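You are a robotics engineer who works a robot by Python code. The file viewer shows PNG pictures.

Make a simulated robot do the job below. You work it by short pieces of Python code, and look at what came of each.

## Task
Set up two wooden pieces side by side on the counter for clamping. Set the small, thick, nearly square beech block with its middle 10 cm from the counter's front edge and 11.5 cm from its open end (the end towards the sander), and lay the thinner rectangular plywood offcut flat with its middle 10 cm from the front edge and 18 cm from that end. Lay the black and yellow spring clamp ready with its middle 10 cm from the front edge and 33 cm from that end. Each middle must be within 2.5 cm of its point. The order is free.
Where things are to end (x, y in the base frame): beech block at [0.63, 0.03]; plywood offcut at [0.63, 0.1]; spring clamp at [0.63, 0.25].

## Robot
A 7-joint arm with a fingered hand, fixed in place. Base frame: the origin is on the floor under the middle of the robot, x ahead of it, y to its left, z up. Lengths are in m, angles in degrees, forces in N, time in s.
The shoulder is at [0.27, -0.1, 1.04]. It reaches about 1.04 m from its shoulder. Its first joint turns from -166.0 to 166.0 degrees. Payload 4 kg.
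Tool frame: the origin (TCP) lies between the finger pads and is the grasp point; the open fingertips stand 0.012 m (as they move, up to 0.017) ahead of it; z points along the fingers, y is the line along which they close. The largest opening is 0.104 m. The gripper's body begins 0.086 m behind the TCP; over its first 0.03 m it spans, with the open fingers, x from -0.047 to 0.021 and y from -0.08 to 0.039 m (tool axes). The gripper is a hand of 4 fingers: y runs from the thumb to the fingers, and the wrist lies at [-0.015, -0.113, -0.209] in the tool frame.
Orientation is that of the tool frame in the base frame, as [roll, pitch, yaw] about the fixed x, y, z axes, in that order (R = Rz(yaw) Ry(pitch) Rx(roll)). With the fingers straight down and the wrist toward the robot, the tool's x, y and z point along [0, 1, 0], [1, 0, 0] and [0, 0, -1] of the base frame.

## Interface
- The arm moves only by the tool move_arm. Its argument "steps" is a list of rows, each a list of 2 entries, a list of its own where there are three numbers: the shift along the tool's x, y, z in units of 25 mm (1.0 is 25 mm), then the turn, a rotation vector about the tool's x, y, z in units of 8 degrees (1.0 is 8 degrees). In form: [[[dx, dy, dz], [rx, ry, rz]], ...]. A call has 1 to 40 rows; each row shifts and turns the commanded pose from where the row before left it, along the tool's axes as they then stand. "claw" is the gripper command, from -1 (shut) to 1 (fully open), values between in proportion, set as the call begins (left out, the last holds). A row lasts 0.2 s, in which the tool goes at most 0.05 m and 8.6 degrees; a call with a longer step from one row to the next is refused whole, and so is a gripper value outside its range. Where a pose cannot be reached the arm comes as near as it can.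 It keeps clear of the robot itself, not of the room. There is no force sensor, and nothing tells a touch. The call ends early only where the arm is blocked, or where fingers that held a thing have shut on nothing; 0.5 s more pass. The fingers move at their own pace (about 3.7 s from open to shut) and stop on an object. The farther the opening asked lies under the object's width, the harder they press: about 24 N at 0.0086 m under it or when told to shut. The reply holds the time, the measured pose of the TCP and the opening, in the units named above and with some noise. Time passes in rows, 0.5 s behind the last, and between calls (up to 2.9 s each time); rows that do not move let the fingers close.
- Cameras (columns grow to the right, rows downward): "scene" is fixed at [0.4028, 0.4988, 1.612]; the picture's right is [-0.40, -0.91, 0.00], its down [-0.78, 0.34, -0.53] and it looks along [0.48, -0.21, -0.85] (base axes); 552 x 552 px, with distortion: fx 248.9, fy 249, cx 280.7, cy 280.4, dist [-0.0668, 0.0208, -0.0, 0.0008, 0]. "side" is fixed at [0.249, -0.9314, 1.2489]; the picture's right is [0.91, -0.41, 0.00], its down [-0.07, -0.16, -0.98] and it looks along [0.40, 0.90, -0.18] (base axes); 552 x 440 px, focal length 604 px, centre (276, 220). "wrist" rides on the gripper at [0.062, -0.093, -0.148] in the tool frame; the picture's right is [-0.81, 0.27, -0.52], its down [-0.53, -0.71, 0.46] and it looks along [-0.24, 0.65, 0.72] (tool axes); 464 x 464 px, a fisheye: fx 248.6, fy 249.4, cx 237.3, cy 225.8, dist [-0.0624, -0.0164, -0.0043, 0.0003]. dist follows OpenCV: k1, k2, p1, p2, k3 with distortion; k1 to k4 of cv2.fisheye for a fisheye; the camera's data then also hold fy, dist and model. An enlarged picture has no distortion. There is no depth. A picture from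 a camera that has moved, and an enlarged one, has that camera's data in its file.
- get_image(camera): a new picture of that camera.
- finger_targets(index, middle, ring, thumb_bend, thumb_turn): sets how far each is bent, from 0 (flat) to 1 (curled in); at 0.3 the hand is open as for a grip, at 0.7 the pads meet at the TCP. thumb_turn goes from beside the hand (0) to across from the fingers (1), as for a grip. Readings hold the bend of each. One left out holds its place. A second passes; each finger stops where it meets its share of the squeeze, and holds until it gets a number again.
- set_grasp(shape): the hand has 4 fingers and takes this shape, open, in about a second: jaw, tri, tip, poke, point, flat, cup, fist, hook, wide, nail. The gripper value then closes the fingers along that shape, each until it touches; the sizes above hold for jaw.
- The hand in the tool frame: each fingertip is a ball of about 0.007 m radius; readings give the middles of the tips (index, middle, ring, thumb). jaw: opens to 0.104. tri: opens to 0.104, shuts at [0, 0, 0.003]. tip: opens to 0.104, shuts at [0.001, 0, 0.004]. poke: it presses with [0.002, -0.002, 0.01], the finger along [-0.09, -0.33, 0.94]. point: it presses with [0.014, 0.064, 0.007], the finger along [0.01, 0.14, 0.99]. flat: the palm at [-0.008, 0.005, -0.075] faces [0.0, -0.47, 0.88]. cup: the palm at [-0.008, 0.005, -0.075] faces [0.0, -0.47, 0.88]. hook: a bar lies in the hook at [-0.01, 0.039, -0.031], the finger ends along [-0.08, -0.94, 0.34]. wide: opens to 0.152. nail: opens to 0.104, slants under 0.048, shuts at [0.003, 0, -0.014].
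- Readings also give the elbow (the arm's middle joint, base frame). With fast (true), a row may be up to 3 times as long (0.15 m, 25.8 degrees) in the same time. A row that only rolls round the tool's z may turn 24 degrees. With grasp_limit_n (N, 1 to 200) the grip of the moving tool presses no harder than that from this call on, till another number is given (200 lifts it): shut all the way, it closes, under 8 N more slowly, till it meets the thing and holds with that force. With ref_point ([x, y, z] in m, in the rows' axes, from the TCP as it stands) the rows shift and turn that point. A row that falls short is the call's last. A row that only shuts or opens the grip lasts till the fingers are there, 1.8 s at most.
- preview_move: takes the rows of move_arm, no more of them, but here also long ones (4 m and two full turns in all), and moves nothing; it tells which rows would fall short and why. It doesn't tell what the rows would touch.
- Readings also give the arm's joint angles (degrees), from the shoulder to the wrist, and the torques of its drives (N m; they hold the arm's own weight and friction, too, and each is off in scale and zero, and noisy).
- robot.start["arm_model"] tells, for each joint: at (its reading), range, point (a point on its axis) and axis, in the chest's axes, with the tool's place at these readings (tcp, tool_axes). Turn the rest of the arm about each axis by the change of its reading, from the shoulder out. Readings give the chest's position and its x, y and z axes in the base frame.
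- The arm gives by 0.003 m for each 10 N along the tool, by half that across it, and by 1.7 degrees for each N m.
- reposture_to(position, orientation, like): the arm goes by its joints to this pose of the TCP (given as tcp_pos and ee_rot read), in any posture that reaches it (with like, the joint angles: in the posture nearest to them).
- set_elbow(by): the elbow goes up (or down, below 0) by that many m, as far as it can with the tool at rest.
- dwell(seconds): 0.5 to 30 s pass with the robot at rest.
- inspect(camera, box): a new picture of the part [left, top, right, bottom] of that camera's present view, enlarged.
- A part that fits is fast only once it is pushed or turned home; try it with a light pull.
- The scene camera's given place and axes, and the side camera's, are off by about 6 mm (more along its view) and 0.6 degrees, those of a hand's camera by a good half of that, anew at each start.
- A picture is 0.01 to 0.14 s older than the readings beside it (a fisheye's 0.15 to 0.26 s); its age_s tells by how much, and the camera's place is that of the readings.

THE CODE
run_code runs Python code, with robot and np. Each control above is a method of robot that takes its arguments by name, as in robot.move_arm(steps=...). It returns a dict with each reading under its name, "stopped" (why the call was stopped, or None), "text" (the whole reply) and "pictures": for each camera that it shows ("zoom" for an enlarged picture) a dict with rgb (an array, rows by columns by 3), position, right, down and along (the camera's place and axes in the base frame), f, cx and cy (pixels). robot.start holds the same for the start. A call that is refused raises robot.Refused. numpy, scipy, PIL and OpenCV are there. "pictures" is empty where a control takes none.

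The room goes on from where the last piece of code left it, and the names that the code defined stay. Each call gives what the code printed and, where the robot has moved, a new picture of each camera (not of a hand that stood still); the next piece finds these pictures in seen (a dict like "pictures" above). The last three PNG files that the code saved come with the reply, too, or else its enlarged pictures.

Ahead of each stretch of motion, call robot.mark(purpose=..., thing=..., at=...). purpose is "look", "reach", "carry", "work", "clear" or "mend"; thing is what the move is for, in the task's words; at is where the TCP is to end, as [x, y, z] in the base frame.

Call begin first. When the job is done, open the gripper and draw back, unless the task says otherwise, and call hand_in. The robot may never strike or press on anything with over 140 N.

Request:
begin()

```text
The code runs in /workdir/runs/start0.
time_s: 0.0
tcp_pos: [0.417, 0.3732, 1.153]
ee_rot: [-179.9, -0.1, 90.0]
grip_width: 0.1035
shape: jaw
bend: [0.3, 0.3, 0.3, 0.3, 0.97]
fingertips: [[0.0065, 0.0576, 0.0033], [-0.0114, 0.0589, 0.0046], [-0.028, 0.0588, 0.0003], [0.0006, -0.0596, 0.0015]]
joint angles: [-85.8, 7.1, 0.2, 103.1, -39.3, 71.7, 99.5]
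joint torques: [1.7, -13.94, -0.15, -7.75, -0.91, 0.0, 0.33]
elbow: [0.2771, -0.0076, 1.4566]
chest position: [0.2709, 0.0004, 1.0394]
chest axes: [[1.0, -0.0002, -0.0013], [0.0002, 1.0, -0.0001], [0.0013, 0.0001, 1.0]]
at 0 s; pictures: scene, wrist, side
```

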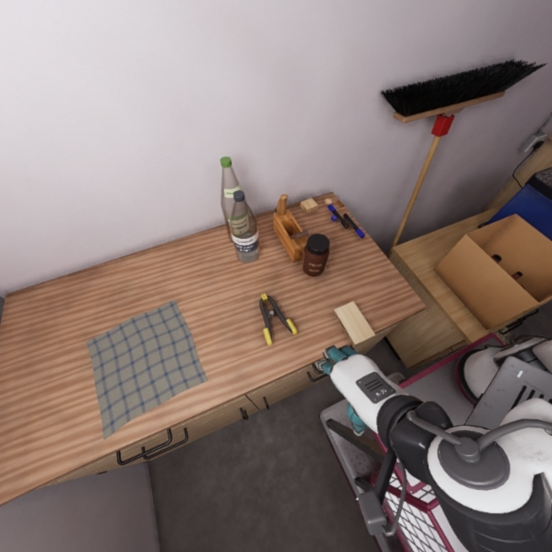

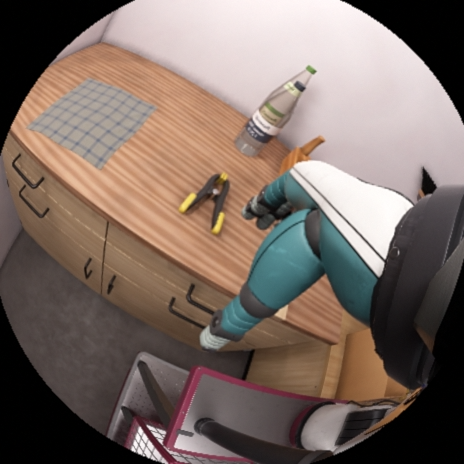

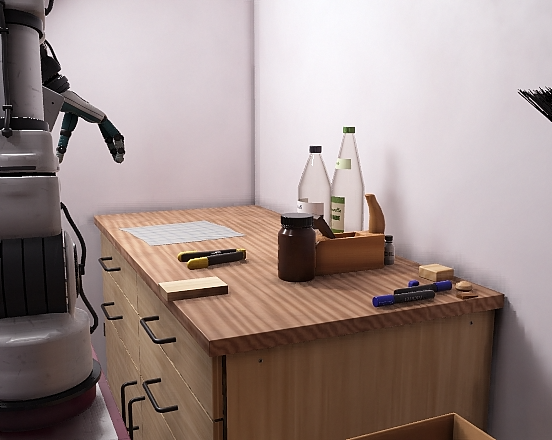

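```python
print(robot.start.keys())
for k,v in robot.start.items():
    if k!='pictures': print(k, v)
for k,p in robot.start['pictures'].items():
    print(k,{a:b for a,b in p.items() if a!='rgb'})
z1=robot.inspect(camera='scene',box=[270,170,380,280])
z2=robot.inspect(camera='scene',box=[240,270,390,370])
z3=robot.inspect(camera='side',box=[360,220,510,340])
```

```text
dict_keys(['stopped', 'text', 'time_s', 'tcp_pos', 'ee_rot', 'grip_width', 'shape', 'bend', 'fingertips', 'joint angles', 'joint torques', 'elbow', 'chest position', 'chest axes', 'pictures', 'arm_model'])
stopped None
text time_s: 0.0
tcp_pos: [0.417, 0.3732, 1.153]
ee_rot: [-179.9, -0.1, 90.0]
grip_width: 0.1035
shape: jaw
bend: [0.3, 0.3, 0.3, 0.3, 0.97]
fingertips: [[0.0065, 0.0576, 0.0033], [-0.0114, 0.0589, 0.0046], [-0.028, 0.0588, 0.0003], [0.0006, -0.0596, 0.0015]]
joint angles: [-85.8, 7.1, 0.2, 103.1, -39.3, 71.7, 99.5]
joint torques: [1.7, -13.94, -0.15, -7.75, -0.91, 0.0, 0.33]
elbow: [0.2771, -0.0076, 1.4566]
chest position: [0.2709, 0.0004, 1.0394]
chest axes: [[1.0, -0.0002, -0.0013], [0.0002, 1.0, -0.0001], [0.0013, 0.0001, 1.0]]
time_s 0.0
tcp_pos [0.417, 0.3732, 1.153]
ee_rot [-179.9, -0.1, 90.0]
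grip_width 0.1035
shape jaw
bend [0.3, 0.3, 0.3, 0.3, 0.97]
fingertips [[0.0065, 0.0576, 0.0033], [-0.0114, 0.0589, 0.0046], [-0.028, 0.0588, 0.0003], [0.0006, -0.0596, 0.0015]]
joint angles [-85.8, 7.1, 0.2, 103.1, -39.3, 71.7, 99.5]
joint torques [1.7, -13.94, -0.15, -7.75, -0.91, 0.0, 0.33]
elbow [0.2771, -0.0076, 1.4566]
chest position [0.2709, 0.0004, 1.0394]
chest axes [[1.0, -0.0002, -0.0013], [0.0002, 1.0, -0.0001], [0.0013, 0.0001, 1.0]]
arm_model {'at': [-85.8, 7.11, 0.24, 103.1, -39.29, 71.65, 99.5], 'range': [[-164.0, 164.0], [-84.0, 118.0], [-147.0, 147.0], [2.0, 147.0], [-164.0, 164.0], [-115.0, 115.0], [-172.0, 172.0]], 'point': [[-0.0012, -0.1001, -0.143], [-0.0014, -0.1001, 0.001], [-0.0004, -0.0844, 0.1272], [0.0047, -0.0082, 0.4168], [0.0135, 0.1183, 0.4128], [0.0301, 0.3577, 0.3245], [0.0723, 0.3577, 0.2687]], 'axis': [[0.0013, 0.0001, -1.0], [-0.9973, 0.0732, -0.0013], [0.0078, 0.1234, 0.9923], [-0.9976, 0.0691, -0.0008], [0.0651, 0.9362, -0.3454], [-0.7868, -0.1647, -0.5949], [0.6031, 0.0001, -0.7977]], 'slides': [False, False, False, False, False, False, False], 'tcp': [0.1439, 0.3727, 0.1155], 'tool_axes': [[0.0002, 1.0, 0.0002], [1.0, -0.0002, 0.0016], [0.0016, 0.0002, -1.0]]}
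scene {'position': array([0.4028, 0.4988, 1.612 ]), 'right': array([-0.4038, -0.9149,  0.    ]), 'down': array([-0.7764,  0.3427, -0.5289]), 'along': array([ 0.4839, -0.2136, -0.8487]), 'f': 248.9, 'cx': 280.7, 'cy': 280.4, 'fy': 249.0, 'dist': array([-0.0668,  0.0208, -0.    ,  0.0008,  0.    ]), 'model': 'radial', 'age_s': 0.019}
wrist {'position': array([0.3242, 0.4348, 1.3015]), 'right': array([ 0.2761, -0.81  ,  0.5174]), 'down': array([-0.7141, -0.5331, -0.4536]), 'along': array([ 0.6432, -0.2442, -0.7257]), 'f': 248.6, 'cx': 237.3, 'cy': 225.8, 'fy': 249.4, 'dist': array([-0.0624, -0.0164, -0.0043,  0.0003]), 'model': 'fisheye', 'age_s': 0.195}
side {'position': array([ 0.249 , -0.9314,  1.2489]), 'right': array([ 0.9128, -0.4083,  0.    ]), 'down': array([-0.0726, -0.1623, -0.9841]), 'along': array([ 0.4018,  0.8983, -0.1778]), 'f': 604.4, 'cx': 276.0, 'cy': 220.0, 'age_s': 0.02}
at 0 s; pictures: 002_zoom.png, 003_zoom.png, 004_zoom.png
```

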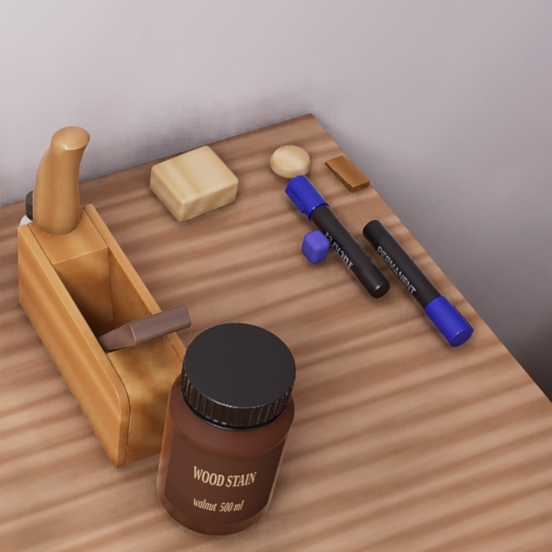

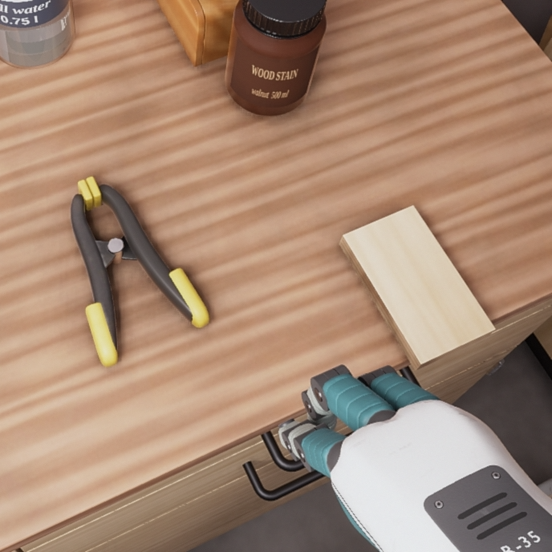

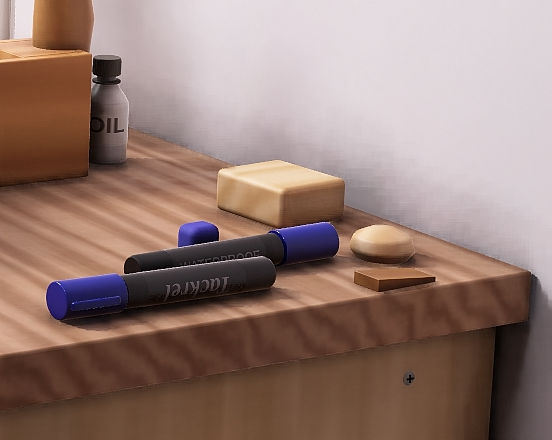

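```python
for z in (z1,z2,z3): print({a:b for a,b in z['pictures']['zoom'].items() if a!='rgb'})
z4=robot.inspect(camera='side',box=[140,230,260,326])
z5=robot.inspect(camera='scene',box=[320,280,440,400])
z6=robot.inspect(camera='side',box=[150,270,270,366])
```

```text
{'position': array([0.4028, 0.4988, 1.612 ]), 'right': array([-0.4038, -0.9149,  0.    ]), 'down': array([-0.7764,  0.3427, -0.5289]), 'along': array([ 0.4839, -0.2136, -0.8487]), 'f': 1223.4, 'cx': 53.6, 'cy': 554.1, 'age_s': 0.019}
{'position': array([0.4028, 0.4988, 1.612 ]), 'right': array([-0.4038, -0.9149,  0.    ]), 'down': array([-0.7764,  0.3427, -0.5289]), 'along': array([ 0.4839, -0.2136, -0.8487]), 'f': 900.9, 'cx': 148.8, 'cy': 129.6, 'age_s': 0.019}
{'position': array([ 0.249 , -0.9314,  1.2489]), 'right': array([ 0.9128, -0.4083,  0.    ]), 'down': array([-0.0726, -0.1623, -0.9841]), 'along': array([ 0.4018,  0.8983, -0.1778]), 'f': 2216.3, 'cx': -307.0, 'cy': -0.0, 'age_s': 0.02}
at 0 s; pictures: 005_zoom.png, 006_zoom.png, 007_zoom.png
```

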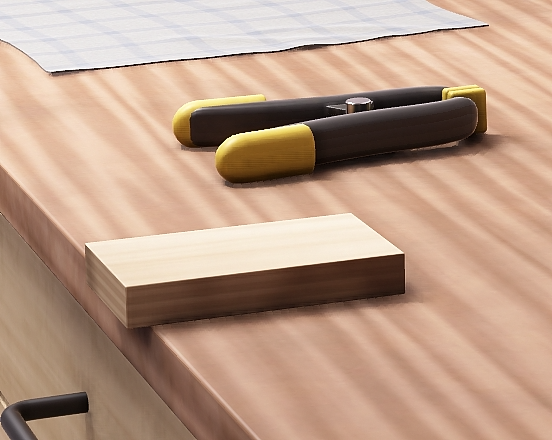

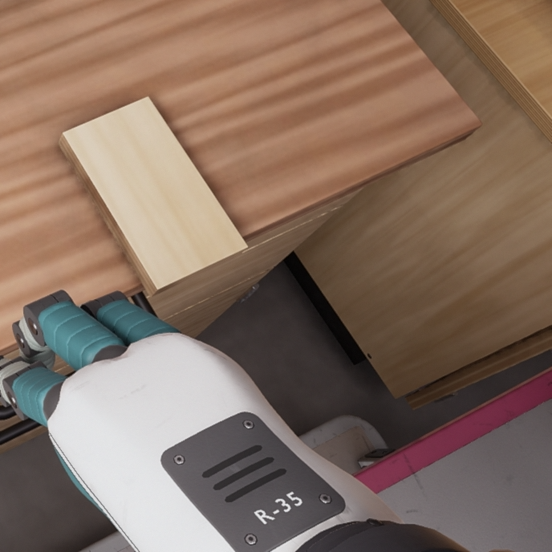

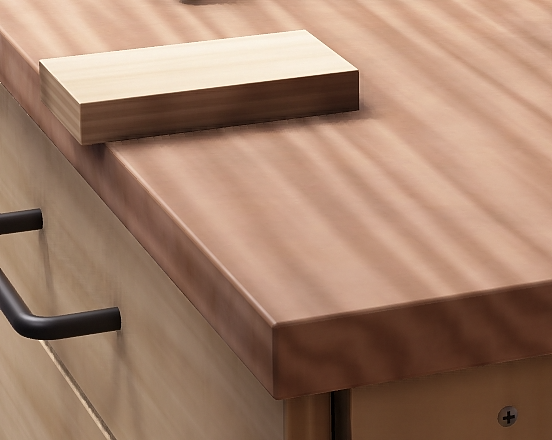

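```python
def P(z): return z['pictures']['zoom']
def ray(p,u,v):
    import cv2
    if 'dist' in p and p.get('model') in('radial','fisheye'):
        K=np.array([[p['f'],0,p['cx']],[0,p['fy'],p['cy']],[0,0,1.]])
        pt=np.array([[[u,v]]],float)
        n=(cv2.fisheye.undistortPoints(pt,K,np.array(p['dist'])) if p['model']=='fisheye' else cv2.undistortPoints(pt,K,np.array(p['dist'])))[0,0]
    else: n=[(u-p['cx'])/p['f'],(v-p['cy'])/p['f']]
    d=np.array(p['right'])*n[0]+np.array(p['down'])*n[1]+np.array(p['along'])
    return np.array(p['position']),d/np.linalg.norm(d)
def tri(*rs):
    A=np.zeros((3,3));b=np.zeros(3)
    for o,d in rs:
        M=np.eye(3)-np.outer(d,d);A+=M;b+=M@o
    x=np.linalg.solve(A,b)
    return x.round(4),[round(float(np.linalg.norm(np.cross(x-o,d))),4) for o,d in rs]
def onz(p,u,v,z):
    o,d=ray(p,u,v);return (o+d*(z-o[2])/d[2]).round(4)
print('corner front',tri(ray(P(z5),481,124),ray(P(z6),274,323)))
print('corner back',tri(ray(P(z1),312,113),ray(P(z3),530,270)))
print('ply FR',tri(ray(P(z5),247,247),ray(P(z6),80,103)))
print('ply FL',tri(ray(P(z5),157,290),ray(P(z6),39,60)))
print('ply BR',tri(ray(P(z5),149,96),ray(P(z6),359,69)))
print('ply BL',tri(ray(P(z5),62,132),ray(P(z6),305,30)))
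print('block FR',tri(ray(P(z1),238,178),ray(P(z3),283,192)))
print('block FL',tri(ray(P(z1),181,204),ray(P(z3),217,170)))
print('block BL',tri(ray(P(z1),151,167),ray(P(z3),277,159)))
print('block BR',tri(ray(P(z1),206,144),ray(P(z3),345,179)))
print('clamp pin',tri(ray(P(z2),116,244),ray(P(z4),358,100)))
print('clamp R end',tri(ray(P(z2),203,324),ray(P(z4),217,160)))
print('clamp L end',tri(ray(P(z2),110,364),ray(P(z4),174,123)))
print('jar top',tri(ray(robot.start['pictures']['scene'],318,243),ray(robot.start['pictures']['side'],296,215)))
print('plane horn',tri(ray(robot.start['pictures']['scene'],284,196),ray(robot.start['pictures']['side'],369,194)))
print('bottle1',tri(ray(robot.start['pictures']['scene'],239,194),ray(robot.start['pictures']['side'],316,146)))
print('bottle2',tri(ray(robot.start['pictures']['scene'],226,160),ray(robot.start['pictures']['side'],349,127)))
print('knob',tri(ray(P(z1),290,158),ray(P(z3),383,232)))
print('blue cube',tri(ray(P(z1),316,241),ray(P(z3),198,225)))
```

```text
corner front (array([ 0.5238, -0.0707,  0.8964]), [0.0036, 0.0036])
corner back (array([ 1.1301, -0.0708,  0.8991]), [0.0057, 0.0057])
ply FR (array([0.5121, 0.1469, 0.9147]), [0.004, 0.004])
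ply FL (array([0.5116, 0.2168, 0.9144]), [0.004, 0.004])
ply BR (array([0.6326, 0.1461, 0.9155]), [0.0042, 0.0042])
ply BL (array([0.6328, 0.2169, 0.9149]), [0.0048, 0.0048])
block FR (array([1.0585, 0.0449, 0.9224]), [0.007, 0.007])
block FL (array([1.0529, 0.0996, 0.9216]), [0.0054, 0.0054])
block BL (array([1.1   , 0.1035, 0.9229]), [0.0059, 0.0059])
block BR (array([1.106 , 0.0496, 0.9233]), [0.0062, 0.0062])
clamp pin (array([0.698 , 0.3973, 0.9226]), [0.0055, 0.0055])
clamp R end (array([0.6111, 0.3577, 0.9084]), [0.005, 0.005])
clamp L end (array([0.6112, 0.4391, 0.9088]), [0.0048, 0.0048])
jar top (array([0.8039, 0.1987, 1.0347]), [0.0037, 0.0037])
plane horn (array([1.0007, 0.2231, 1.0675]), [0.0057, 0.0057])
bottle1 (array([0.9466, 0.3815, 1.1683]), [0.005, 0.005])
bottle2 (array([1.0389, 0.3819, 1.2142]), [0.0059, 0.0059])
knob (array([ 1.0763, -0.0159,  0.9112]), [0.0047, 0.0047])
blue cube (array([0.9775, 0.0177, 0.9175]), [0.0044, 0.0044])
at 0 s; pictures: none, as the robot has not moved
```

```python
w1=robot.inspect(camera='wrist',box=[165,160,255,250])
w2=robot.inspect(camera='wrist',box=[260,280,360,380])
s1=robot.inspect(camera='side',box=[40,90,140,170])
for z in (w1,w2,s1): print({a:b for a,b in z['pictures']['zoom'].items() if a!='rgb'})
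```

```text
{'position': array([0.3242, 0.4348, 1.3015]), 'right': array([ 0.2761, -0.81  ,  0.5174]), 'down': array([-0.7141, -0.5331, -0.4536]), 'along': array([ 0.6432, -0.2442, -0.7257]), 'f': 1208.8, 'cx': 374.9, 'cy': 340.7, 'age_s': 0.195}
{'position': array([0.3242, 0.4348, 1.3015]), 'right': array([ 0.2761, -0.81  ,  0.5174]), 'down': array([-0.7141, -0.5331, -0.4536]), 'along': array([ 0.6432, -0.2442, -0.7257]), 'f': 723.8, 'cx': -51.6, 'cy': -161.2, 'age_s': 0.195}
{'position': array([ 0.249 , -0.9314,  1.2489]), 'right': array([ 0.9128, -0.4083,  0.    ]), 'down': array([-0.0726, -0.1623, -0.9841]), 'along': array([ 0.4018,  0.8983, -0.1778]), 'f': 3324.4, 'cx': 1299.0, 'cy': 715.0, 'age_s': 0.02}
at 0 s; pictures: 008_zoom.png, 009_zoom.png, 010_zoom.png
```

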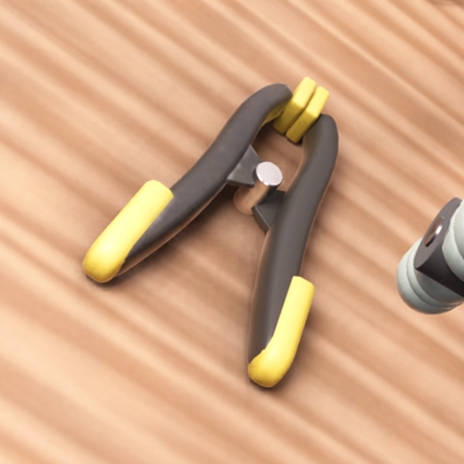

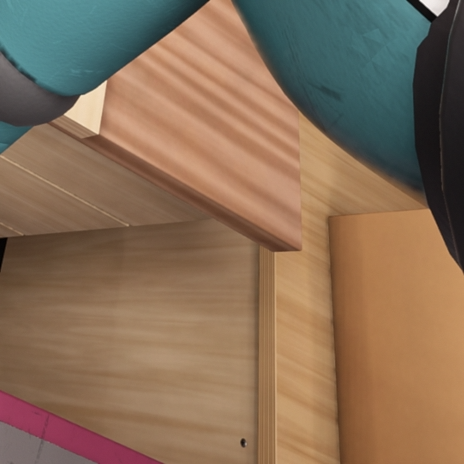

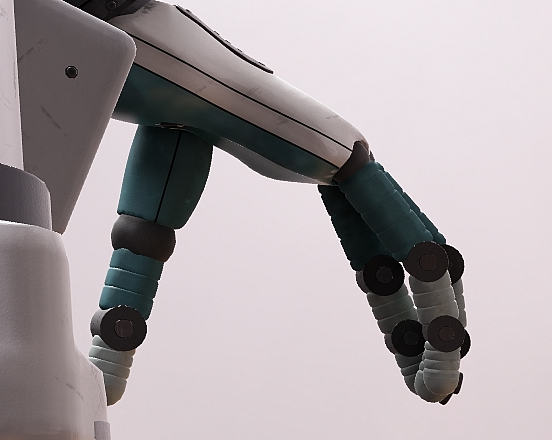

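```python
c1=robot.inspect(camera='scene',box=[70,290,220,440])
c2=robot.inspect(camera='side',box=[85,150,265,294])
c3=robot.inspect(camera='wrist',box=[20,30,170,180])
```

```text
at 0 s; pictures: 011_zoom.png, 012_zoom.png, 013_zoom.png
```

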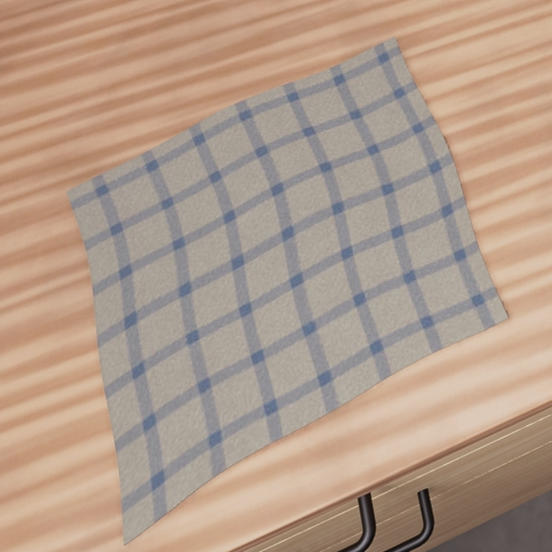

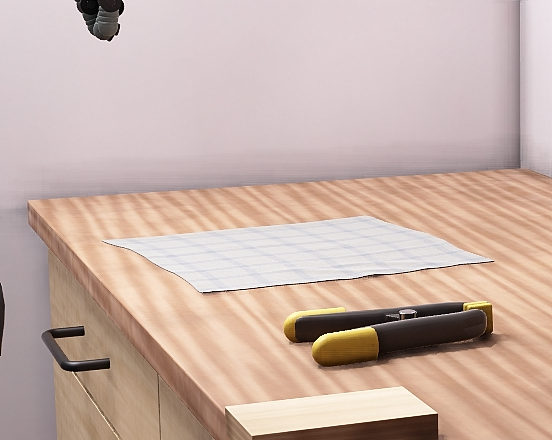

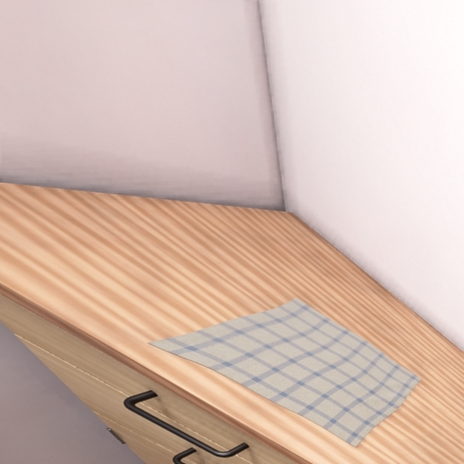

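```python
b1=robot.inspect(camera='scene',box=[205,145,335,275])
b2=robot.inspect(camera='side',box=[250,115,450,290])
b3=robot.inspect(camera='wrist',box=[230,55,340,165])
```

```text
at 0 s; pictures: 014_zoom.png, 015_zoom.png, 016_zoom.png
```

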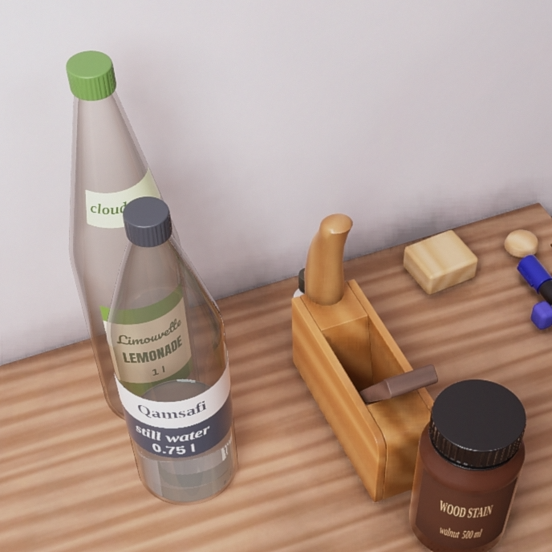

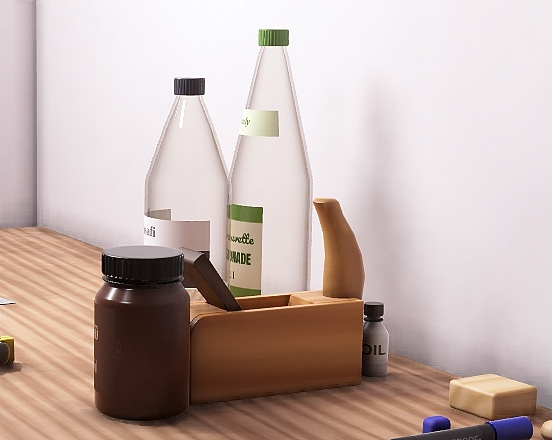

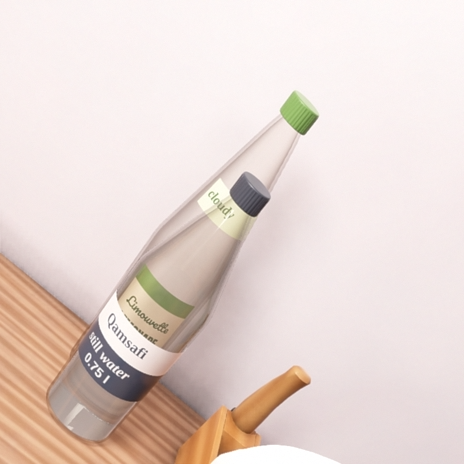

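```python
from scipy.spatial.transform import Rotation as Rot
from scipy.optimize import least_squares
obs=[]
def O(name,cam,z,u,v): obs.append((name,cam,P(z) if 'pictures' in z else z,u,v))
O('cf','scene',z5,481,124);O('cf','side',z6,274,323);O('cf','wrist',w2,301,249)
O('cb','scene',z1,312,113);O('cb','side',z3,530,270)
O('pFR','scene',z5,247,247);O('pFR','side',z6,80,103);O('pFR','wrist',w2,100,133)
O('pFL','scene',z5,157,290);O('pFL','side',z6,39,60)
O('pBR','scene',z5,149,96);O('pBR','side',z6,359,69)
O('pBL','scene',z5,62,132);O('pBL','side',z6,305,30)
O('bFR','scene',z1,238,178);O('bFR','side',z3,283,192)
O('bFL','scene',z1,181,204);O('bFL','side',z3,217,170)
O('bBL','scene',z1,151,167);O('bBL','side',z3,277,159)
O('bBR','scene',z1,206,144);O('bBR','side',z3,345,179)
O('pin','scene',z2,116,244);O('pin','side',z4,358,100);O('pin','wrist',w1,269,173)
O('clFR','scene',c1,508,317);O('clFR','side',c2,202,292);O('clFR','wrist',c3,355,446)
O('clFL','scene',c1,124,544);O('clFL','side',c2,103,240);O('clFL','wrist',c3,148,343)
O('clBR','scene',c1,395,37);O('clBR','side',c2,494,261);O('clBR','wrist',c3,421,378)
O('clBL','scene',c1,67,191);O('clBL','side',c2,366,215);O('clBL','wrist',c3,296,299)
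O('bt1','scene',b1,147,211);O('bt1','side',b2,189.5,78);O('bt1','wrist',b3,257,184)
O('bt2','scene',b1,90,64);O('bt2','side',b2,274,29);O('bt2','wrist',b3,306,102)
O('horn','scene',b1,337,222);O('horn','side',b2,324,199);O('horn','wrist',b3,302,374)
O('jar','scene',b1,479,415);O('jar','side',b2,143,251)
O('clb','side',c2,521,169);O('clb','wrist',c3,286,211)
O('clf','side',c2,27,201)
O('thumb','side',s1,108,387)
cams=['scene','side','wrist']
def adj(p,c):
    q=dict(p);R=Rot.from_rotvec(c[3:]).as_matrix()
    A=np.array([p['right'],p['down'],p['along']]).T
    A2=A@R
    q['right'],q['down'],q['along']=A2.T
    q['position']=np.array(p['position'])+A@c[:3]
    return q
def proj(p,X):
    d=np.array(X)-p['position'];z=d@p['along']
    return np.array([p['cx']+p['f']*(d@p['right'])/z,p['cy']+p['f']*(d@p['down'])/z])
base_f={'scene':249,'side':604,'wrist':249}
def BA(extra=None):
    names=sorted(set(o[0] for o in obs))
    X0=[]
    for n in names:
        rs=[ray(o[2],o[3],o[4]) for o in obs if o[0]==n]
        X0.append(tri(*rs)[0] if len(rs)>1 else rs[0][0]+rs[0][1]*1.5)
    def res(x):
        C={c:x[6*i:6*i+6] for i,c in enumerate(cams)}
        X={n:x[18+3*i:21+3*i] for i,n in enumerate(names)}
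        r=[]
        for n,c,p,u,v in obs:
            s=1.2 if n[0]!='b' or n[1]=='t' else 3
            if n in('horn','thumb'): s=4
            r+=list((proj(adj(p,C[c]),X[n])-[u,v])/s)
        for c in cams:
            k=0.55 if c=='wrist' else 1
            r+=list(C[c][:3]/(k*np.array([.004,.004,.007])))+list(C[c][3:]/(k*np.radians(.4)))
        h=X['cf'][2]
        r+=[(X[n][2]-h)/.0007 for n in('cb','clb','clf')]
        r+=[(X[n][2]-h-.001)/.0015 for n in('clFR','clFL','clBR','clBL')]
        r+=[(X['cf'][0]-.53)/.004,(X['cf'][1]+.0825)/.003,(X['cb'][1]-X['cf'][1])/.002,(X['clf'][0]-X['cf'][0])/.004]
        r+=[(X[n][2]-X['pFR'][2])/.0005 for n in('pFL','pBL','pBR')]
        r+=list((X['thumb']-[0.417-0.0596,0.3738,1.1515])/.002)
        if extra: r+=extra(X)
        return np.array(r)
    s=least_squares(res,np.r_[np.zeros(18),np.ravel(X0)])
    C={c:s.x[6*i:6*i+6] for i,c in enumerate(cams)}
    X={n:s.x[18+3*i:21+3*i] for i,n in enumerate(names)}
    cov=np.linalg.inv(s.jac.T@s.jac);sd=np.sqrt(np.diag(cov))
    print('cost',2*s.cost,len(s.fun)-len(s.x))
    for c in cams: print(c,C[c][:3].round(4),np.degrees(C[c][3:]).round(2))
    for i,n in enumerate(names): print(n,X[n].round(4),sd[18+3*i:21+3*i].round(4))
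    return C,X
C,X=BA()
```

```text
cost 32.43908691582447 55
scene [ 0.0028 -0.0059  0.0079] [-0.29  0.57 -0.16]
side [ 0.0027  0.0005 -0.0014] [ 0.16  0.33 -0.1 ]
wrist [-0.0016  0.0012 -0.0051] [-0.03 -0.27 -0.11]
bBL [1.0994 0.0915 0.9251] [0.0042 0.003  0.0029]
bBR [1.1051 0.0379 0.9253] [0.0042 0.003  0.0029]
bFL [1.0527 0.0878 0.9239] [0.004  0.003  0.0029]
bFR [1.0577 0.0334 0.9244] [0.004  0.003  0.0029]
bt1 [0.9486 0.3703 1.1695] [0.0031 0.0022 0.002 ]
bt2 [1.0418 0.3704 1.215 ] [0.0035 0.0023 0.0021]
cb [ 1.129  -0.0818  0.901 ] [0.0039 0.0025 0.0024]
cf [ 0.5259 -0.0804  0.9003] [0.0018 0.0022 0.0023]
clBL [0.8406 0.9272 0.9018] [0.0033 0.0048 0.0025]
clBR [0.8765 0.6488 0.9015] [0.0032 0.0033 0.0025]
clFL [0.5591 0.8962 0.9019] [0.0023 0.0044 0.0025]
clFR [0.5947 0.6176 0.9027] [0.0021 0.003  0.0024]
clb [1.1257 1.1867 0.8999] [0.0056 0.0079 0.0024]
clf [0.5251 1.1752 0.9003] [0.0028 0.0124 0.0024]
horn [1.0015 0.2103 1.068 ] [0.0045 0.0032 0.0032]
jar [0.8076 0.1857 1.0374] [0.0025 0.0021 0.0021]
pBL [0.6354 0.2065 0.9183] [0.002  0.002  0.0022]
pBR [0.6352 0.136  0.9186] [0.0019 0.002  0.0022]
pFL [0.5153 0.2069 0.9183] [0.0017 0.002  0.0022]
pFR [0.5155 0.1368 0.9184] [0.0017 0.0019 0.0022]
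pin [0.7006 0.3858 0.9257] [0.0021 0.0021 0.0022]
thumb [0.3587 0.3737 1.1515] [0.0016 0.002  0.0016]
at 0 s; pictures: none, as the robot has not moved
```

```python
def Rof(r): return Rot.from_euler('xyz',r['ee_rot'],degrees=True)
state={'p':np.array(robot.start['tcp_pos']),'R':Rof(robot.start),'r':robot.start}
def down(yaw_y,tilt=0,tiltx=0):
    # tool y points along base direction yaw_y (deg); tilt about tool y; tiltx about tool x
    a=np.radians(yaw_y);y=np.array([np.cos(a),np.sin(a),0]);z=np.array([0,0,-1.]);x=np.cross(y,z)
    return Rot.from_matrix(np.array([x,y,z]).T)*Rot.from_rotvec([0,np.radians(tilt),0])*Rot.from_rotvec([np.radians(tiltx),0,0])
def rows_of(poses,p=None,R=None):
    p=state['p'] if p is None else p;R=state['R'] if R is None else R
    rows=[]
    for q,S in poses:
        rows.append([(R.inv().apply(np.array(q)-p)/.025).tolist(),(np.degrees((R.inv()*S).as_rotvec())/8).tolist()])
        p,R=np.array(q),S
    return rows
def plan(wps,v=0.035,w=7.5,blend=0.04,v_end=0.008,v0=0.012,acc=0.010):
    # smooth path through waypoints [(p,R)], rounded corners, eased ends
    from scipy.spatial.transform import Slerp
    from scipy.ndimage import uniform_filter1d
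    ps=[state['p']]+[np.array(a,float) for a,b in wps];Rs=[state['R']]+[b for a,b in wps]
    L=[max(np.linalg.norm(ps[i+1]-ps[i]),np.degrees((Rs[i].inv()*Rs[i+1]).magnitude())*v/w,1e-5) for i in range(len(wps))]
    S=np.r_[0,np.cumsum(L)];n=max(int(S[-1]/.0005),4);s=np.linspace(0,S[-1],n)
    pp=np.array([np.interp(s,S,[a[k] for a in ps]) for k in range(3)]).T
    RR=Slerp(S,Rot.concatenate(Rs))(s);rv=(Rs[0].inv()*RR).as_rotvec()
    D=np.c_[pp,rv];h=min(int(blend/.0005),n-1,int(min(L[0],L[-1])/.0005))
    if len(wps)>1 and h>1:
        E=np.r_[2*D[0]-D[h:0:-1],D,2*D[-1]-D[-2:-h-2:-1]]
        D=uniform_filter1d(E,2*h+1,axis=0)[h:-h]
    N=1
    while True:
        i=np.arange(N);st=np.minimum(np.minimum(v0+acc*i,v_end+acc*(N-1-i)),v)
        if st.sum()>=S[-1]: break
        N+=1
    t=np.cumsum(st)*S[-1]/st.sum()
    Q=np.array([np.interp(t,s,D[:,k]) for k in range(6)]).T
    return [(q[:3],Rs[0]*Rot.from_rotvec(q[3:])) for q in Q]
def show(r):
    print({k:r[k] for k in('stopped','time_s','tcp_pos','ee_rot','grip_width','bend','fingertips','joint angles','joint torques','elbow') if k in r})
def go(poses,**kw):
    r=robot.move_arm(steps=rows_of(poses),**kw)
    state['r']=r
    if r['stopped']: state['p'],state['R']=np.array(r['tcp_pos']),Rof(r);print(r['text'])
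    else: state['p'],state['R']=np.array(poses[-1][0]),poses[-1][1]
    show(r);return r
def grip(claw,**kw): return go([(state['p'],state['R'])],claw=claw,**kw)
print(down(96,-25).as_matrix().T.round(2))
keys=[([.575,.1715,.99],down(90)),([.575,.1715,.92],down(90)),([.628,.102,.92],down(90)),([.69,.386,.98],down(90)),([.69,.386,.92],down(90)),([.64,.25,.92],down(90)),([.66,.1,1.05],down(90)),([1.04,.06,1.0],down(96,-25)),([1.075,.062,.92],down(96,-25)),([1.0,.04,1.0],down(96,-25)),([.628,.03,.92],down(0,-25))]
print(robot.preview_move(steps=rows_of(keys))['text'])
sc=lambda z:adj(P(z),C['scene']);sd=lambda z:adj(P(z),C['side']);wr=lambda z:adj(P(z),C['wrist'])
print('clamp R end',tri(ray(sc(z2),202,320),ray(sd(z4),225,162),ray(wr(w1),264,372)))
print('clamp L end',tri(ray(sc(z2),109,359),ray(sd(z4),182,125),ray(wr(w1),99,267)))
print('clamp tip top',tri(ray(sc(z2),86,178),ray(wr(w1),319,82)))
print('knob',tri(ray(sc(z1),290,158),ray(sd(z3),383,232)))
print('blue cube',tri(ray(sc(z1),316,241),ray(sd(z3),198,225)))
print('marker cap end',tri(ray(sc(z1),296,182),ray(sd(z3),333,239)))
print('oil cap',tri(ray(sc(b1),309,275),ray(sd(b2),373,303)))
print('plane back right top',tri(ray(sc(b1),354,280),ray(sd(b2),362,299)))
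print('plane blade',tri(ray(sc(b1),434,367),ray(sd(b2),205,254)))
```

```text
[[-0.9  -0.09 -0.42]
 [-0.1   0.99  0.  ]
 [ 0.42  0.04 -0.91]]
every row is in reach
fingertips at the last pose, as now bent (base frame): [[0.685, 0.033, 0.917], [0.686, 0.017, 0.923], [0.686, 0.004, 0.934], [0.568, 0.028, 0.92]]
clamp R end (array([0.6181, 0.3461, 0.9107]), [0.0007, 0.0001, 0.0007])
clamp L end (array([0.6185, 0.4259, 0.9113]), [0.0005, 0.0004, 0.0008])
clamp tip top (array([0.7672, 0.3855, 0.9285]), [0.0003, 0.0003])
knob (array([ 1.0754, -0.0273,  0.9136]), [0.0007, 0.0007])
blue cube (array([0.9774, 0.0065, 0.9201]), [0.0007, 0.0007])
marker cap end (array([ 1.0494, -0.0186,  0.9111]), [0.0002, 0.0002])
oil cap (array([1.0578, 0.2101, 0.9684]), [0.0001, 0.0001])
plane back right top (array([1.0254, 0.1815, 0.9798]), [0.0004, 0.0004])
plane blade (array([0.8685, 0.1899, 1.0297]), [0.001, 0.001])
at 0 s; pictures: scene, wrist, side
```

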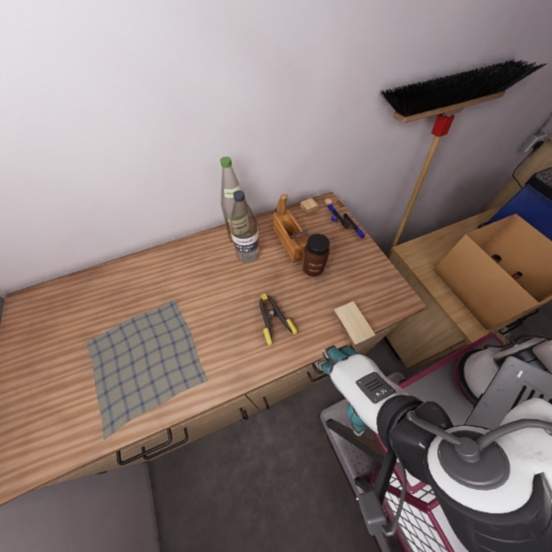

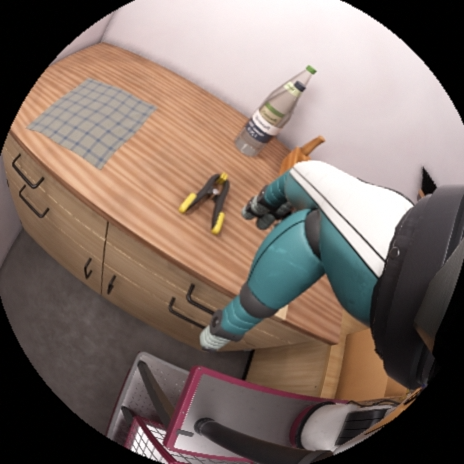

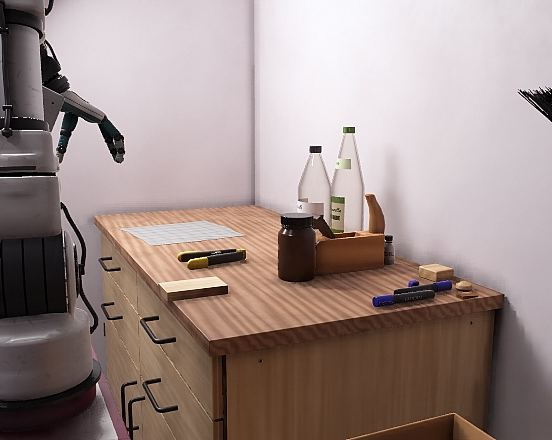

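```python
robot.mark(purpose='reach',thing='plywood offcut',at=[0.574,0.1715,0.92])
r=robot.set_grasp(shape='tri');show(r)
poses=plan([([.565,.185,1.02],down(87)),([.574,.1715,.965],down(90))],v=0.03,w=7.5)
print(len(poses),robot.preview_move(steps=rows_of(poses))['text'])
r=go(poses)
a1=robot.inspect(camera='side',box=[130,200,270,312])
a2=robot.inspect(camera='wrist',box=[120,130,340,350])
```

```text
{'stopped': None, 'time_s': 0.9, 'tcp_pos': [0.4167, 0.3729, 1.1528], 'ee_rot': [-179.9, -0.1, 90.0], 'grip_width': 0.1024, 'bend': [0.31, 0.3, 0.92, 0.3, 0.97], 'fingertips': [[0.0083, 0.0575, 0.0032], [-0.0091, 0.0596, 0.0042], [-0.0255, -0.0068, -0.0498], [0.0006, -0.0596, 0.0015]], 'joint angles': [-85.8, 7.1, 0.2, 103.2, -39.2, 71.6, 99.5], 'joint torques': [1.79, -14.05, -0.4, -7.99, -0.9, -0.07, 0.33], 'elbow': [0.2771, -0.0076, 1.4566]}
16 every row is in reach
fingertips at the last pose, as now bent (base frame): [[0.565, 0.229, 0.964], [0.582, 0.23, 0.963], [0.598, 0.164, 1.017], [0.573, 0.112, 0.965]]
{'stopped': None, 'time_s': 5.2, 'tcp_pos': [0.5713, 0.1721, 0.9674], 'ee_rot': [-179.9, 0.1, 179.8], 'grip_width': 0.1024, 'bend': [0.31, 0.3, 0.95, 0.3, 0.97], 'fingertips': [[0.0083, 0.0575, 0.0032], [-0.0091, 0.0596, 0.0042], [-0.0249, -0.0069, -0.0552], [-0.0001, -0.0604, 0.0023]], 'joint angles': [-137.5, -30.7, -96.3, 135.8, -2.8, 17.3, -53.5], 'joint torques': [1.84, 11.27, 4.39, -5.49, 0.19, -0.49, 0.32], 'elbow': [0.4596, -0.22, 1.4039]}
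at 5 s; pictures: scene, wrist, side, 022_zoom.png, 023_zoom.png
```

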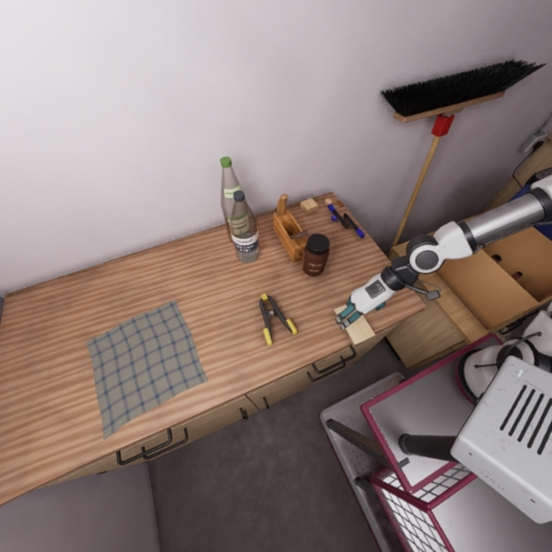

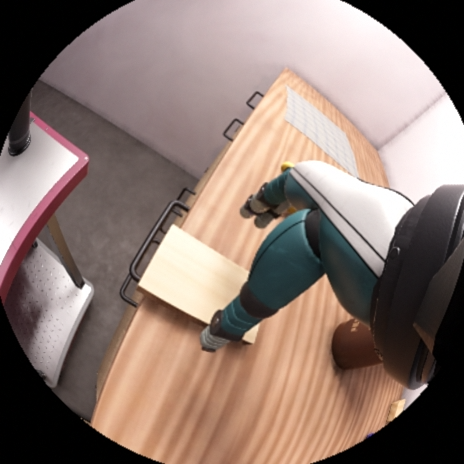

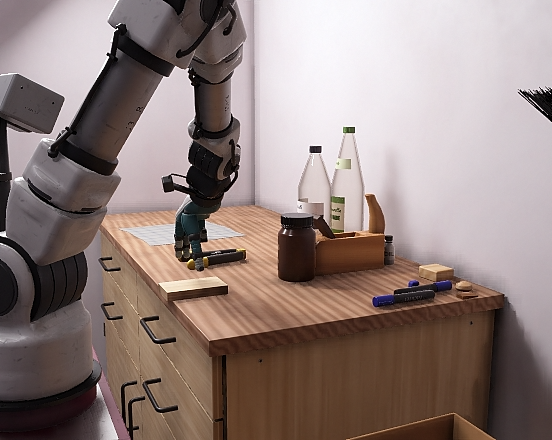

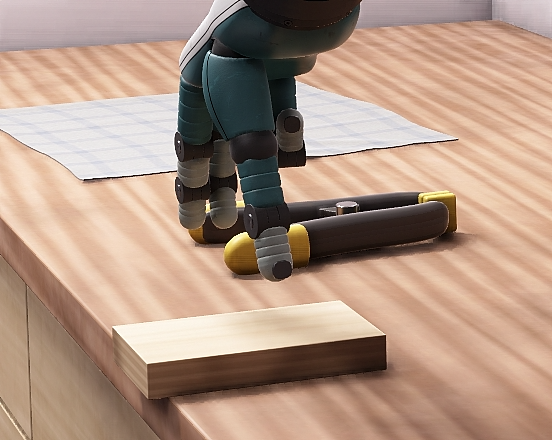

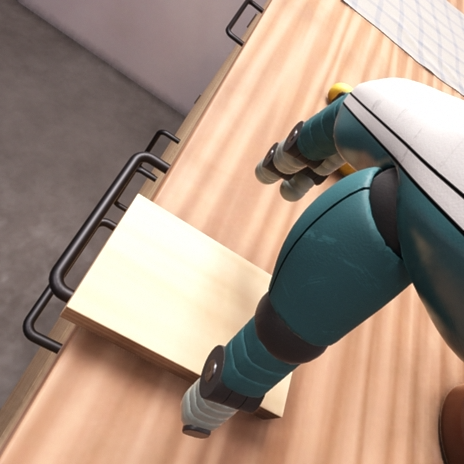

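```python
print(a2['text']); g=robot.get_image(camera='wrist'); print(g['text'],g['pictures']['wrist']['position'],P(a2)['position'])
O('pFL','wrist',a2,138,193);O('pFR','wrist',a2,66,307);O('pBR','wrist',a2,282,417)
O('clFR','wrist',a2,341,0) if False else None
C,X=BA()
tips=np.array(r['tcp_pos'])+Rof(r).apply(r['fingertips'])
print([proj(sd(a1),t).round(0) for t in tips])
print([proj(wr(a2),t).round(0) for t in tips])
```

```text
1.70 times; it has an f, cx and cy of its own
taken [0.5076 0.0776 1.1147] [0.5076 0.0776 1.1147]
cost 35.81024961381776 61
scene [ 0.0048 -0.0063  0.009 ] [-0.34  0.65 -0.17]
side [ 0.002   0.001  -0.0013] [ 0.17  0.34 -0.1 ]
wrist [ 0.0004  0.0024 -0.0049] [-0.12 -0.27 -0.12]
bBL [1.0969 0.0891 0.9254] [0.0031 0.0024 0.0028]
bBR [1.1025 0.0356 0.9257] [0.0031 0.0025 0.0028]
bFL [1.0502 0.0855 0.9243] [0.0029 0.0024 0.0027]
bFR [1.0552 0.0312 0.9248] [0.0029 0.0024 0.0027]
bt1 [0.9467 0.3676 1.1693] [0.0019 0.0011 0.002 ]
bt2 [1.0397 0.3677 1.2147] [0.0023 0.0012 0.002 ]
cb [ 1.1262 -0.0839  0.9015] [0.0026 0.0018 0.0022]
cf [ 0.5247 -0.0826  0.9009] [0.001  0.0015 0.0021]
clBL [0.8388 0.9227 0.9023] [0.0023 0.0032 0.0023]
clBR [0.8746 0.6452 0.902 ] [0.002  0.002  0.0023]
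clFL [0.5582 0.8923 0.9024] [0.0014 0.0029 0.0023]
clFR [0.5936 0.6144 0.9032] [0.0012 0.0017 0.0022]
clb [1.1228 1.1806 0.9005] [0.0044 0.0062 0.0022]
clf [0.5241 1.17   0.9009] [0.0023 0.0116 0.0022]
horn [0.9994 0.2079 1.068 ] [0.0037 0.0026 0.0032]
jar [0.806  0.1833 1.0375] [0.0014 0.0012 0.002 ]
pBL [0.6341 0.204  0.9187] [0.0009 0.0011 0.002 ]
pBR [0.6338 0.1339 0.919 ] [0.0009 0.0009 0.002 ]
pFL [0.5143 0.2044 0.9186] [0.0008 0.0009 0.0019]
pFR [0.5143 0.1342 0.9188] [0.0008 0.0009 0.0019]
pin [0.6993 0.383  0.9262] [0.001  0.0008 0.002 ]
thumb [0.3584 0.3737 1.1513] [0.0013 0.002  0.0016]
[array([192., 218.]), array([224., 215.]), array([289., 123.]), array([276., 267.])]
[array([267., 169.]), array([292., 185.]), array([386., 261.]), array([203., 403.])]
at 5 s; pictures: none, as the robot has not moved
```

```python
w0=robot.start['pictures']['wrist'];R0=Rof(robot.start)
cam_t=R0.inv().apply(w0['position']-np.array(robot.start['tcp_pos']))
cam_R=R0.inv()*Rot.from_matrix(np.array([w0['right'],w0['down'],w0['along']]).T)
def tool_from(p):
    R=Rot.from_matrix(np.array([p['right'],p['down'],p['along']]).T)*cam_R.inv()
    return p['position']-R.apply(cam_t),R
print(cam_t)
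for p in (r['pictures'].get('wrist'),seen['wrist'],g['pictures']['wrist']):
    if p: 
        t,R=tool_from(p);print(t.round(4),R.as_euler('xyz',degrees=True).round(2))
print(r['text']); print(g.keys())
```

```text
[ 0.06185909 -0.09305885 -0.14823007]
[0.5702 0.1702 0.9665] [-1.7995e+02  1.1000e-01  1.7971e+02]
[0.5702 0.1702 0.9665] [-1.7995e+02  1.1000e-01  1.7971e+02]
time_s: 5.2
tcp_pos: [0.5713, 0.1721, 0.9674]
ee_rot: [-179.9, 0.1, 179.8]
grip_width: 0.1024
shape: tri
bend: [0.31, 0.3, 0.95, 0.3, 0.97]
fingertips: [[0.0083, 0.0575, 0.0032], [-0.0091, 0.0596, 0.0042], [-0.0249, -0.0069, -0.0552], [-0.0001, -0.0604, 0.0023]]
joint angles: [-137.5, -30.7, -96.3, 135.8, -2.8, 17.3, -53.5]
joint torques: [1.84, 11.27, 4.39, -5.49, 0.19, -0.49, 0.32]
elbow: [0.4596, -0.22, 1.4039]
joints allow a turn about the tool's z of: [50.0, -100.0]
chest position: [0.2711, -0.0, 1.0382]
chest axes: [[1.0, 0.0, -0.0016], [0.0, 1.0, 0.0007], [0.0016, -0.0007, 1.0]]
dict_keys(['stopped', 'text', 'taken', 'pictures'])
at 5 s; pictures: none, as the robot has not moved
```

```python
def sync():
    t,R=tool_from(robot.get_image(camera='wrist')['pictures']['wrist'])
    print('rest',t.round(4),R.as_euler('xyz',degrees=True).round(2),'off aim',(t-state['p']).round(4))
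    state['p'],state['R']=t,R
def cl(w): return 2*w/0.104-1
sync()
robot.mark(purpose='reach',thing='plywood offcut',at=[0.574,0.169,0.92])
r=go(plan([([.574,.169,.9198],down(90))],v=0.014,v0=0.008,v_end=0.005,acc=0.005),claw=cl(0.09))
sync()
a1=robot.inspect(camera='side',box=[140,230,250,318])
a2=robot.inspect(camera='wrist',box=[120,130,340,370])
```

```text
rest [0.5702 0.1702 0.9665] [-1.7995e+02  1.1000e-01  1.7971e+02] off aim [-0.0038 -0.0013  0.0015]
{'stopped': None, 'time_s': 6.8, 'tcp_pos': [0.5769, 0.1699, 0.925], 'ee_rot': [-178.8, 0.2, -179.9], 'grip_width': 0.0901, 'bend': [0.35, 0.35, 0.95, 0.36, 0.98], 'fingertips': [[0.0092, 0.052, 0.0045], [-0.0084, 0.0527, 0.0049], [-0.0249, -0.0069, -0.0552], [-0.0004, -0.0549, 0.0032]], 'joint angles': [-146.0, -32.9, -106.6, 136.8, -6.1, 12.4, -53.8], 'joint torques': [2.59, 11.42, 0.85, -1.33, -0.48, 0.2, 0.13], 'elbow': [0.4889, -0.2033, 1.3901]}
rest [0.5762 0.1708 0.924 ] [-1.7875e+02 -3.0000e-02 -1.7980e+02] off aim [0.0022 0.0018 0.0042]
at 7 s; pictures: scene, wrist, side, 029_zoom.png, 030_zoom.png
```

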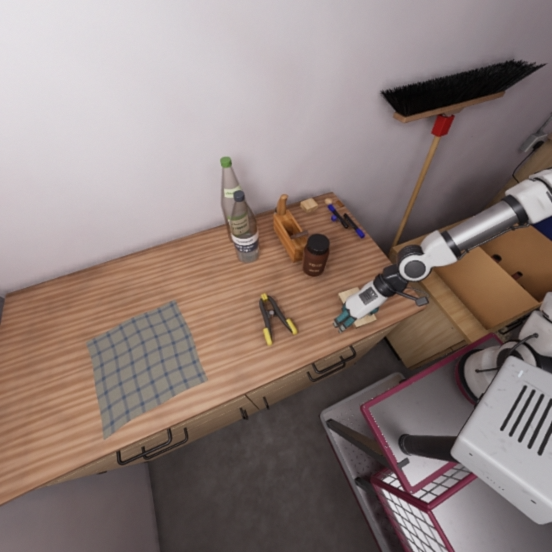

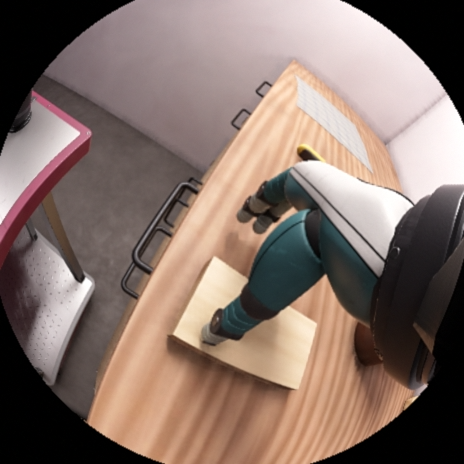

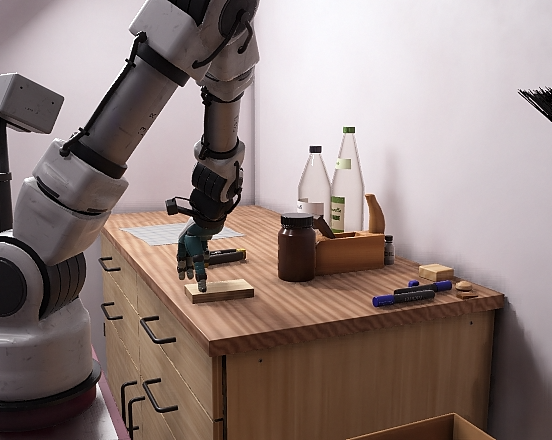

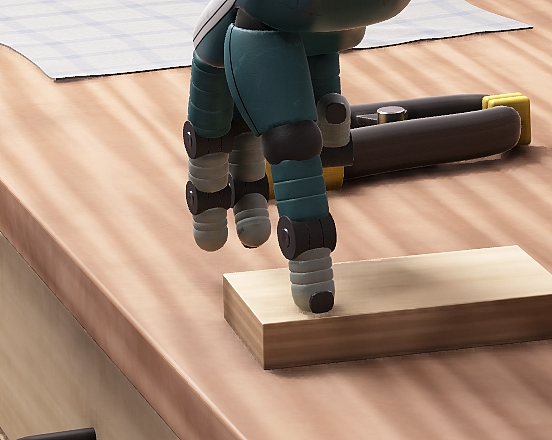

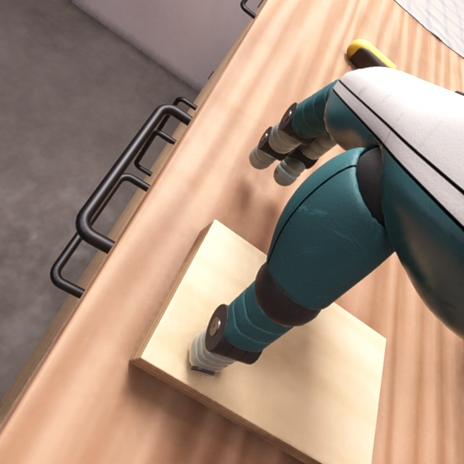

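```python
H=0.9183
print('wrist',onz(wr(a2),215,220,H),onz(wr(a2),141,357,H),onz(wr(a2),386,339,H))
print('tri FL',tri(ray(wr(a2),215,220),ray(sd(a1),223,273)),'FR',tri(ray(wr(a2),141,357),ray(sd(a1),264,324)),'BL',tri(ray(wr(a2),386,339),ray(sd(a1),517,245)))
a3=robot.inspect(camera='scene',box=[240,270,390,370])
a4=robot.inspect(camera='scene',box=[270,170,380,280])
a5=robot.inspect(camera='wrist',box=[150,230,340,410])
```

```text
wrist [0.5589 0.1719 0.9183] [0.5539 0.1036 0.9183] [0.6773 0.1638 0.9183]
tri FL (array([0.5582, 0.1715, 0.9191]), [0.0005, 0.0005]) FR (array([0.5539, 0.1036, 0.9181]), [0.0001, 0.0001]) BL (array([0.6769, 0.1636, 0.9188]), [0.0, 0.0])
at 7 s; pictures: 032_zoom.png, 033_zoom.png, 034_zoom.png
```

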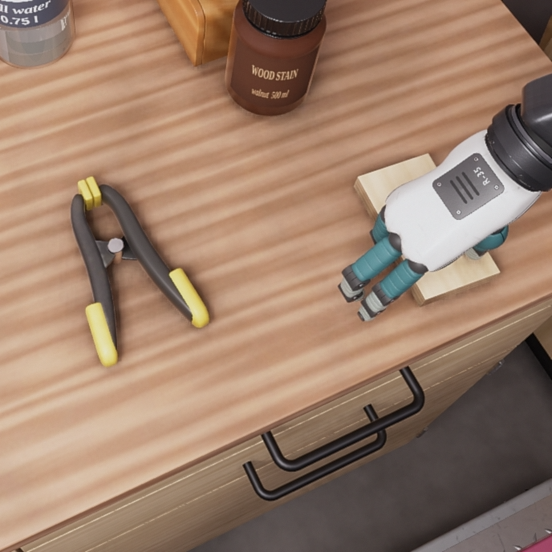

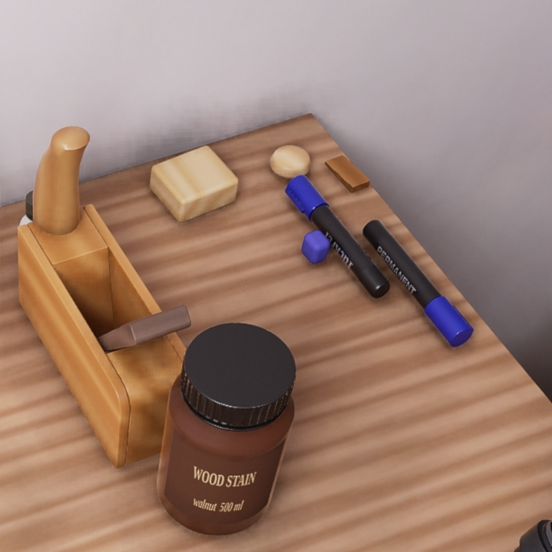

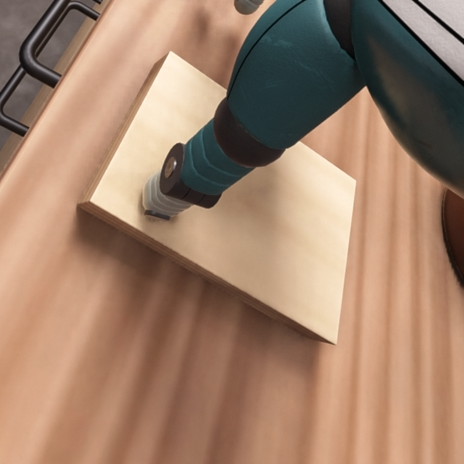

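```python
print([onz(wr(a5),u,v,H) for u,v in((170,51),(90,201),(356,180),(336,344))])
state['p'],state['R']=np.array([.574,.169,.9198]),down(90)
robot.mark(purpose='mend',thing='plywood offcut',at=[0.6155,0.1336,0.92])
r=go(plan([([.576,.168,.948],down(90)),([.6155,.1336,.948],down(86.2))],v=0.016,v0=0.009,v_end=0.007,acc=0.005,blend=0.012))
sync()
a2=robot.inspect(camera='wrist',box=[100,150,340,390])
```

```text
[array([0.5586, 0.1721, 0.9183]), array([0.554 , 0.1034, 0.9183]), array([0.6772, 0.1643, 0.9183]), array([0.6726, 0.0952, 0.9183])]
{'stopped': None, 'time_s': 8.5, 'tcp_pos': [0.6178, 0.1344, 0.9479], 'ee_rot': [179.9, -0.2, 176.3], 'grip_width': 0.0904, 'bend': [0.35, 0.35, 0.95, 0.35, 0.98], 'fingertips': [[0.0092, 0.052, 0.0045], [-0.0084, 0.0527, 0.0049], [-0.0249, -0.0069, -0.0552], [-0.0001, -0.0529, 0.0031]], 'joint angles': [-135.9, -34.8, -102.2, 133.4, -6.6, 18.2, -55.4], 'joint torques': [1.78, 13.37, 4.89, -4.68, 0.18, -0.61, 0.37], 'elbow': [0.4747, -0.2463, 1.3841]}
rest [0.6169 0.1329 0.9478] [ 1.7985e+02 -1.5000e-01  1.7633e+02] off aim [ 0.0014 -0.0007 -0.0002]
at 9 s; pictures: scene, wrist, side, 037_zoom.png
```

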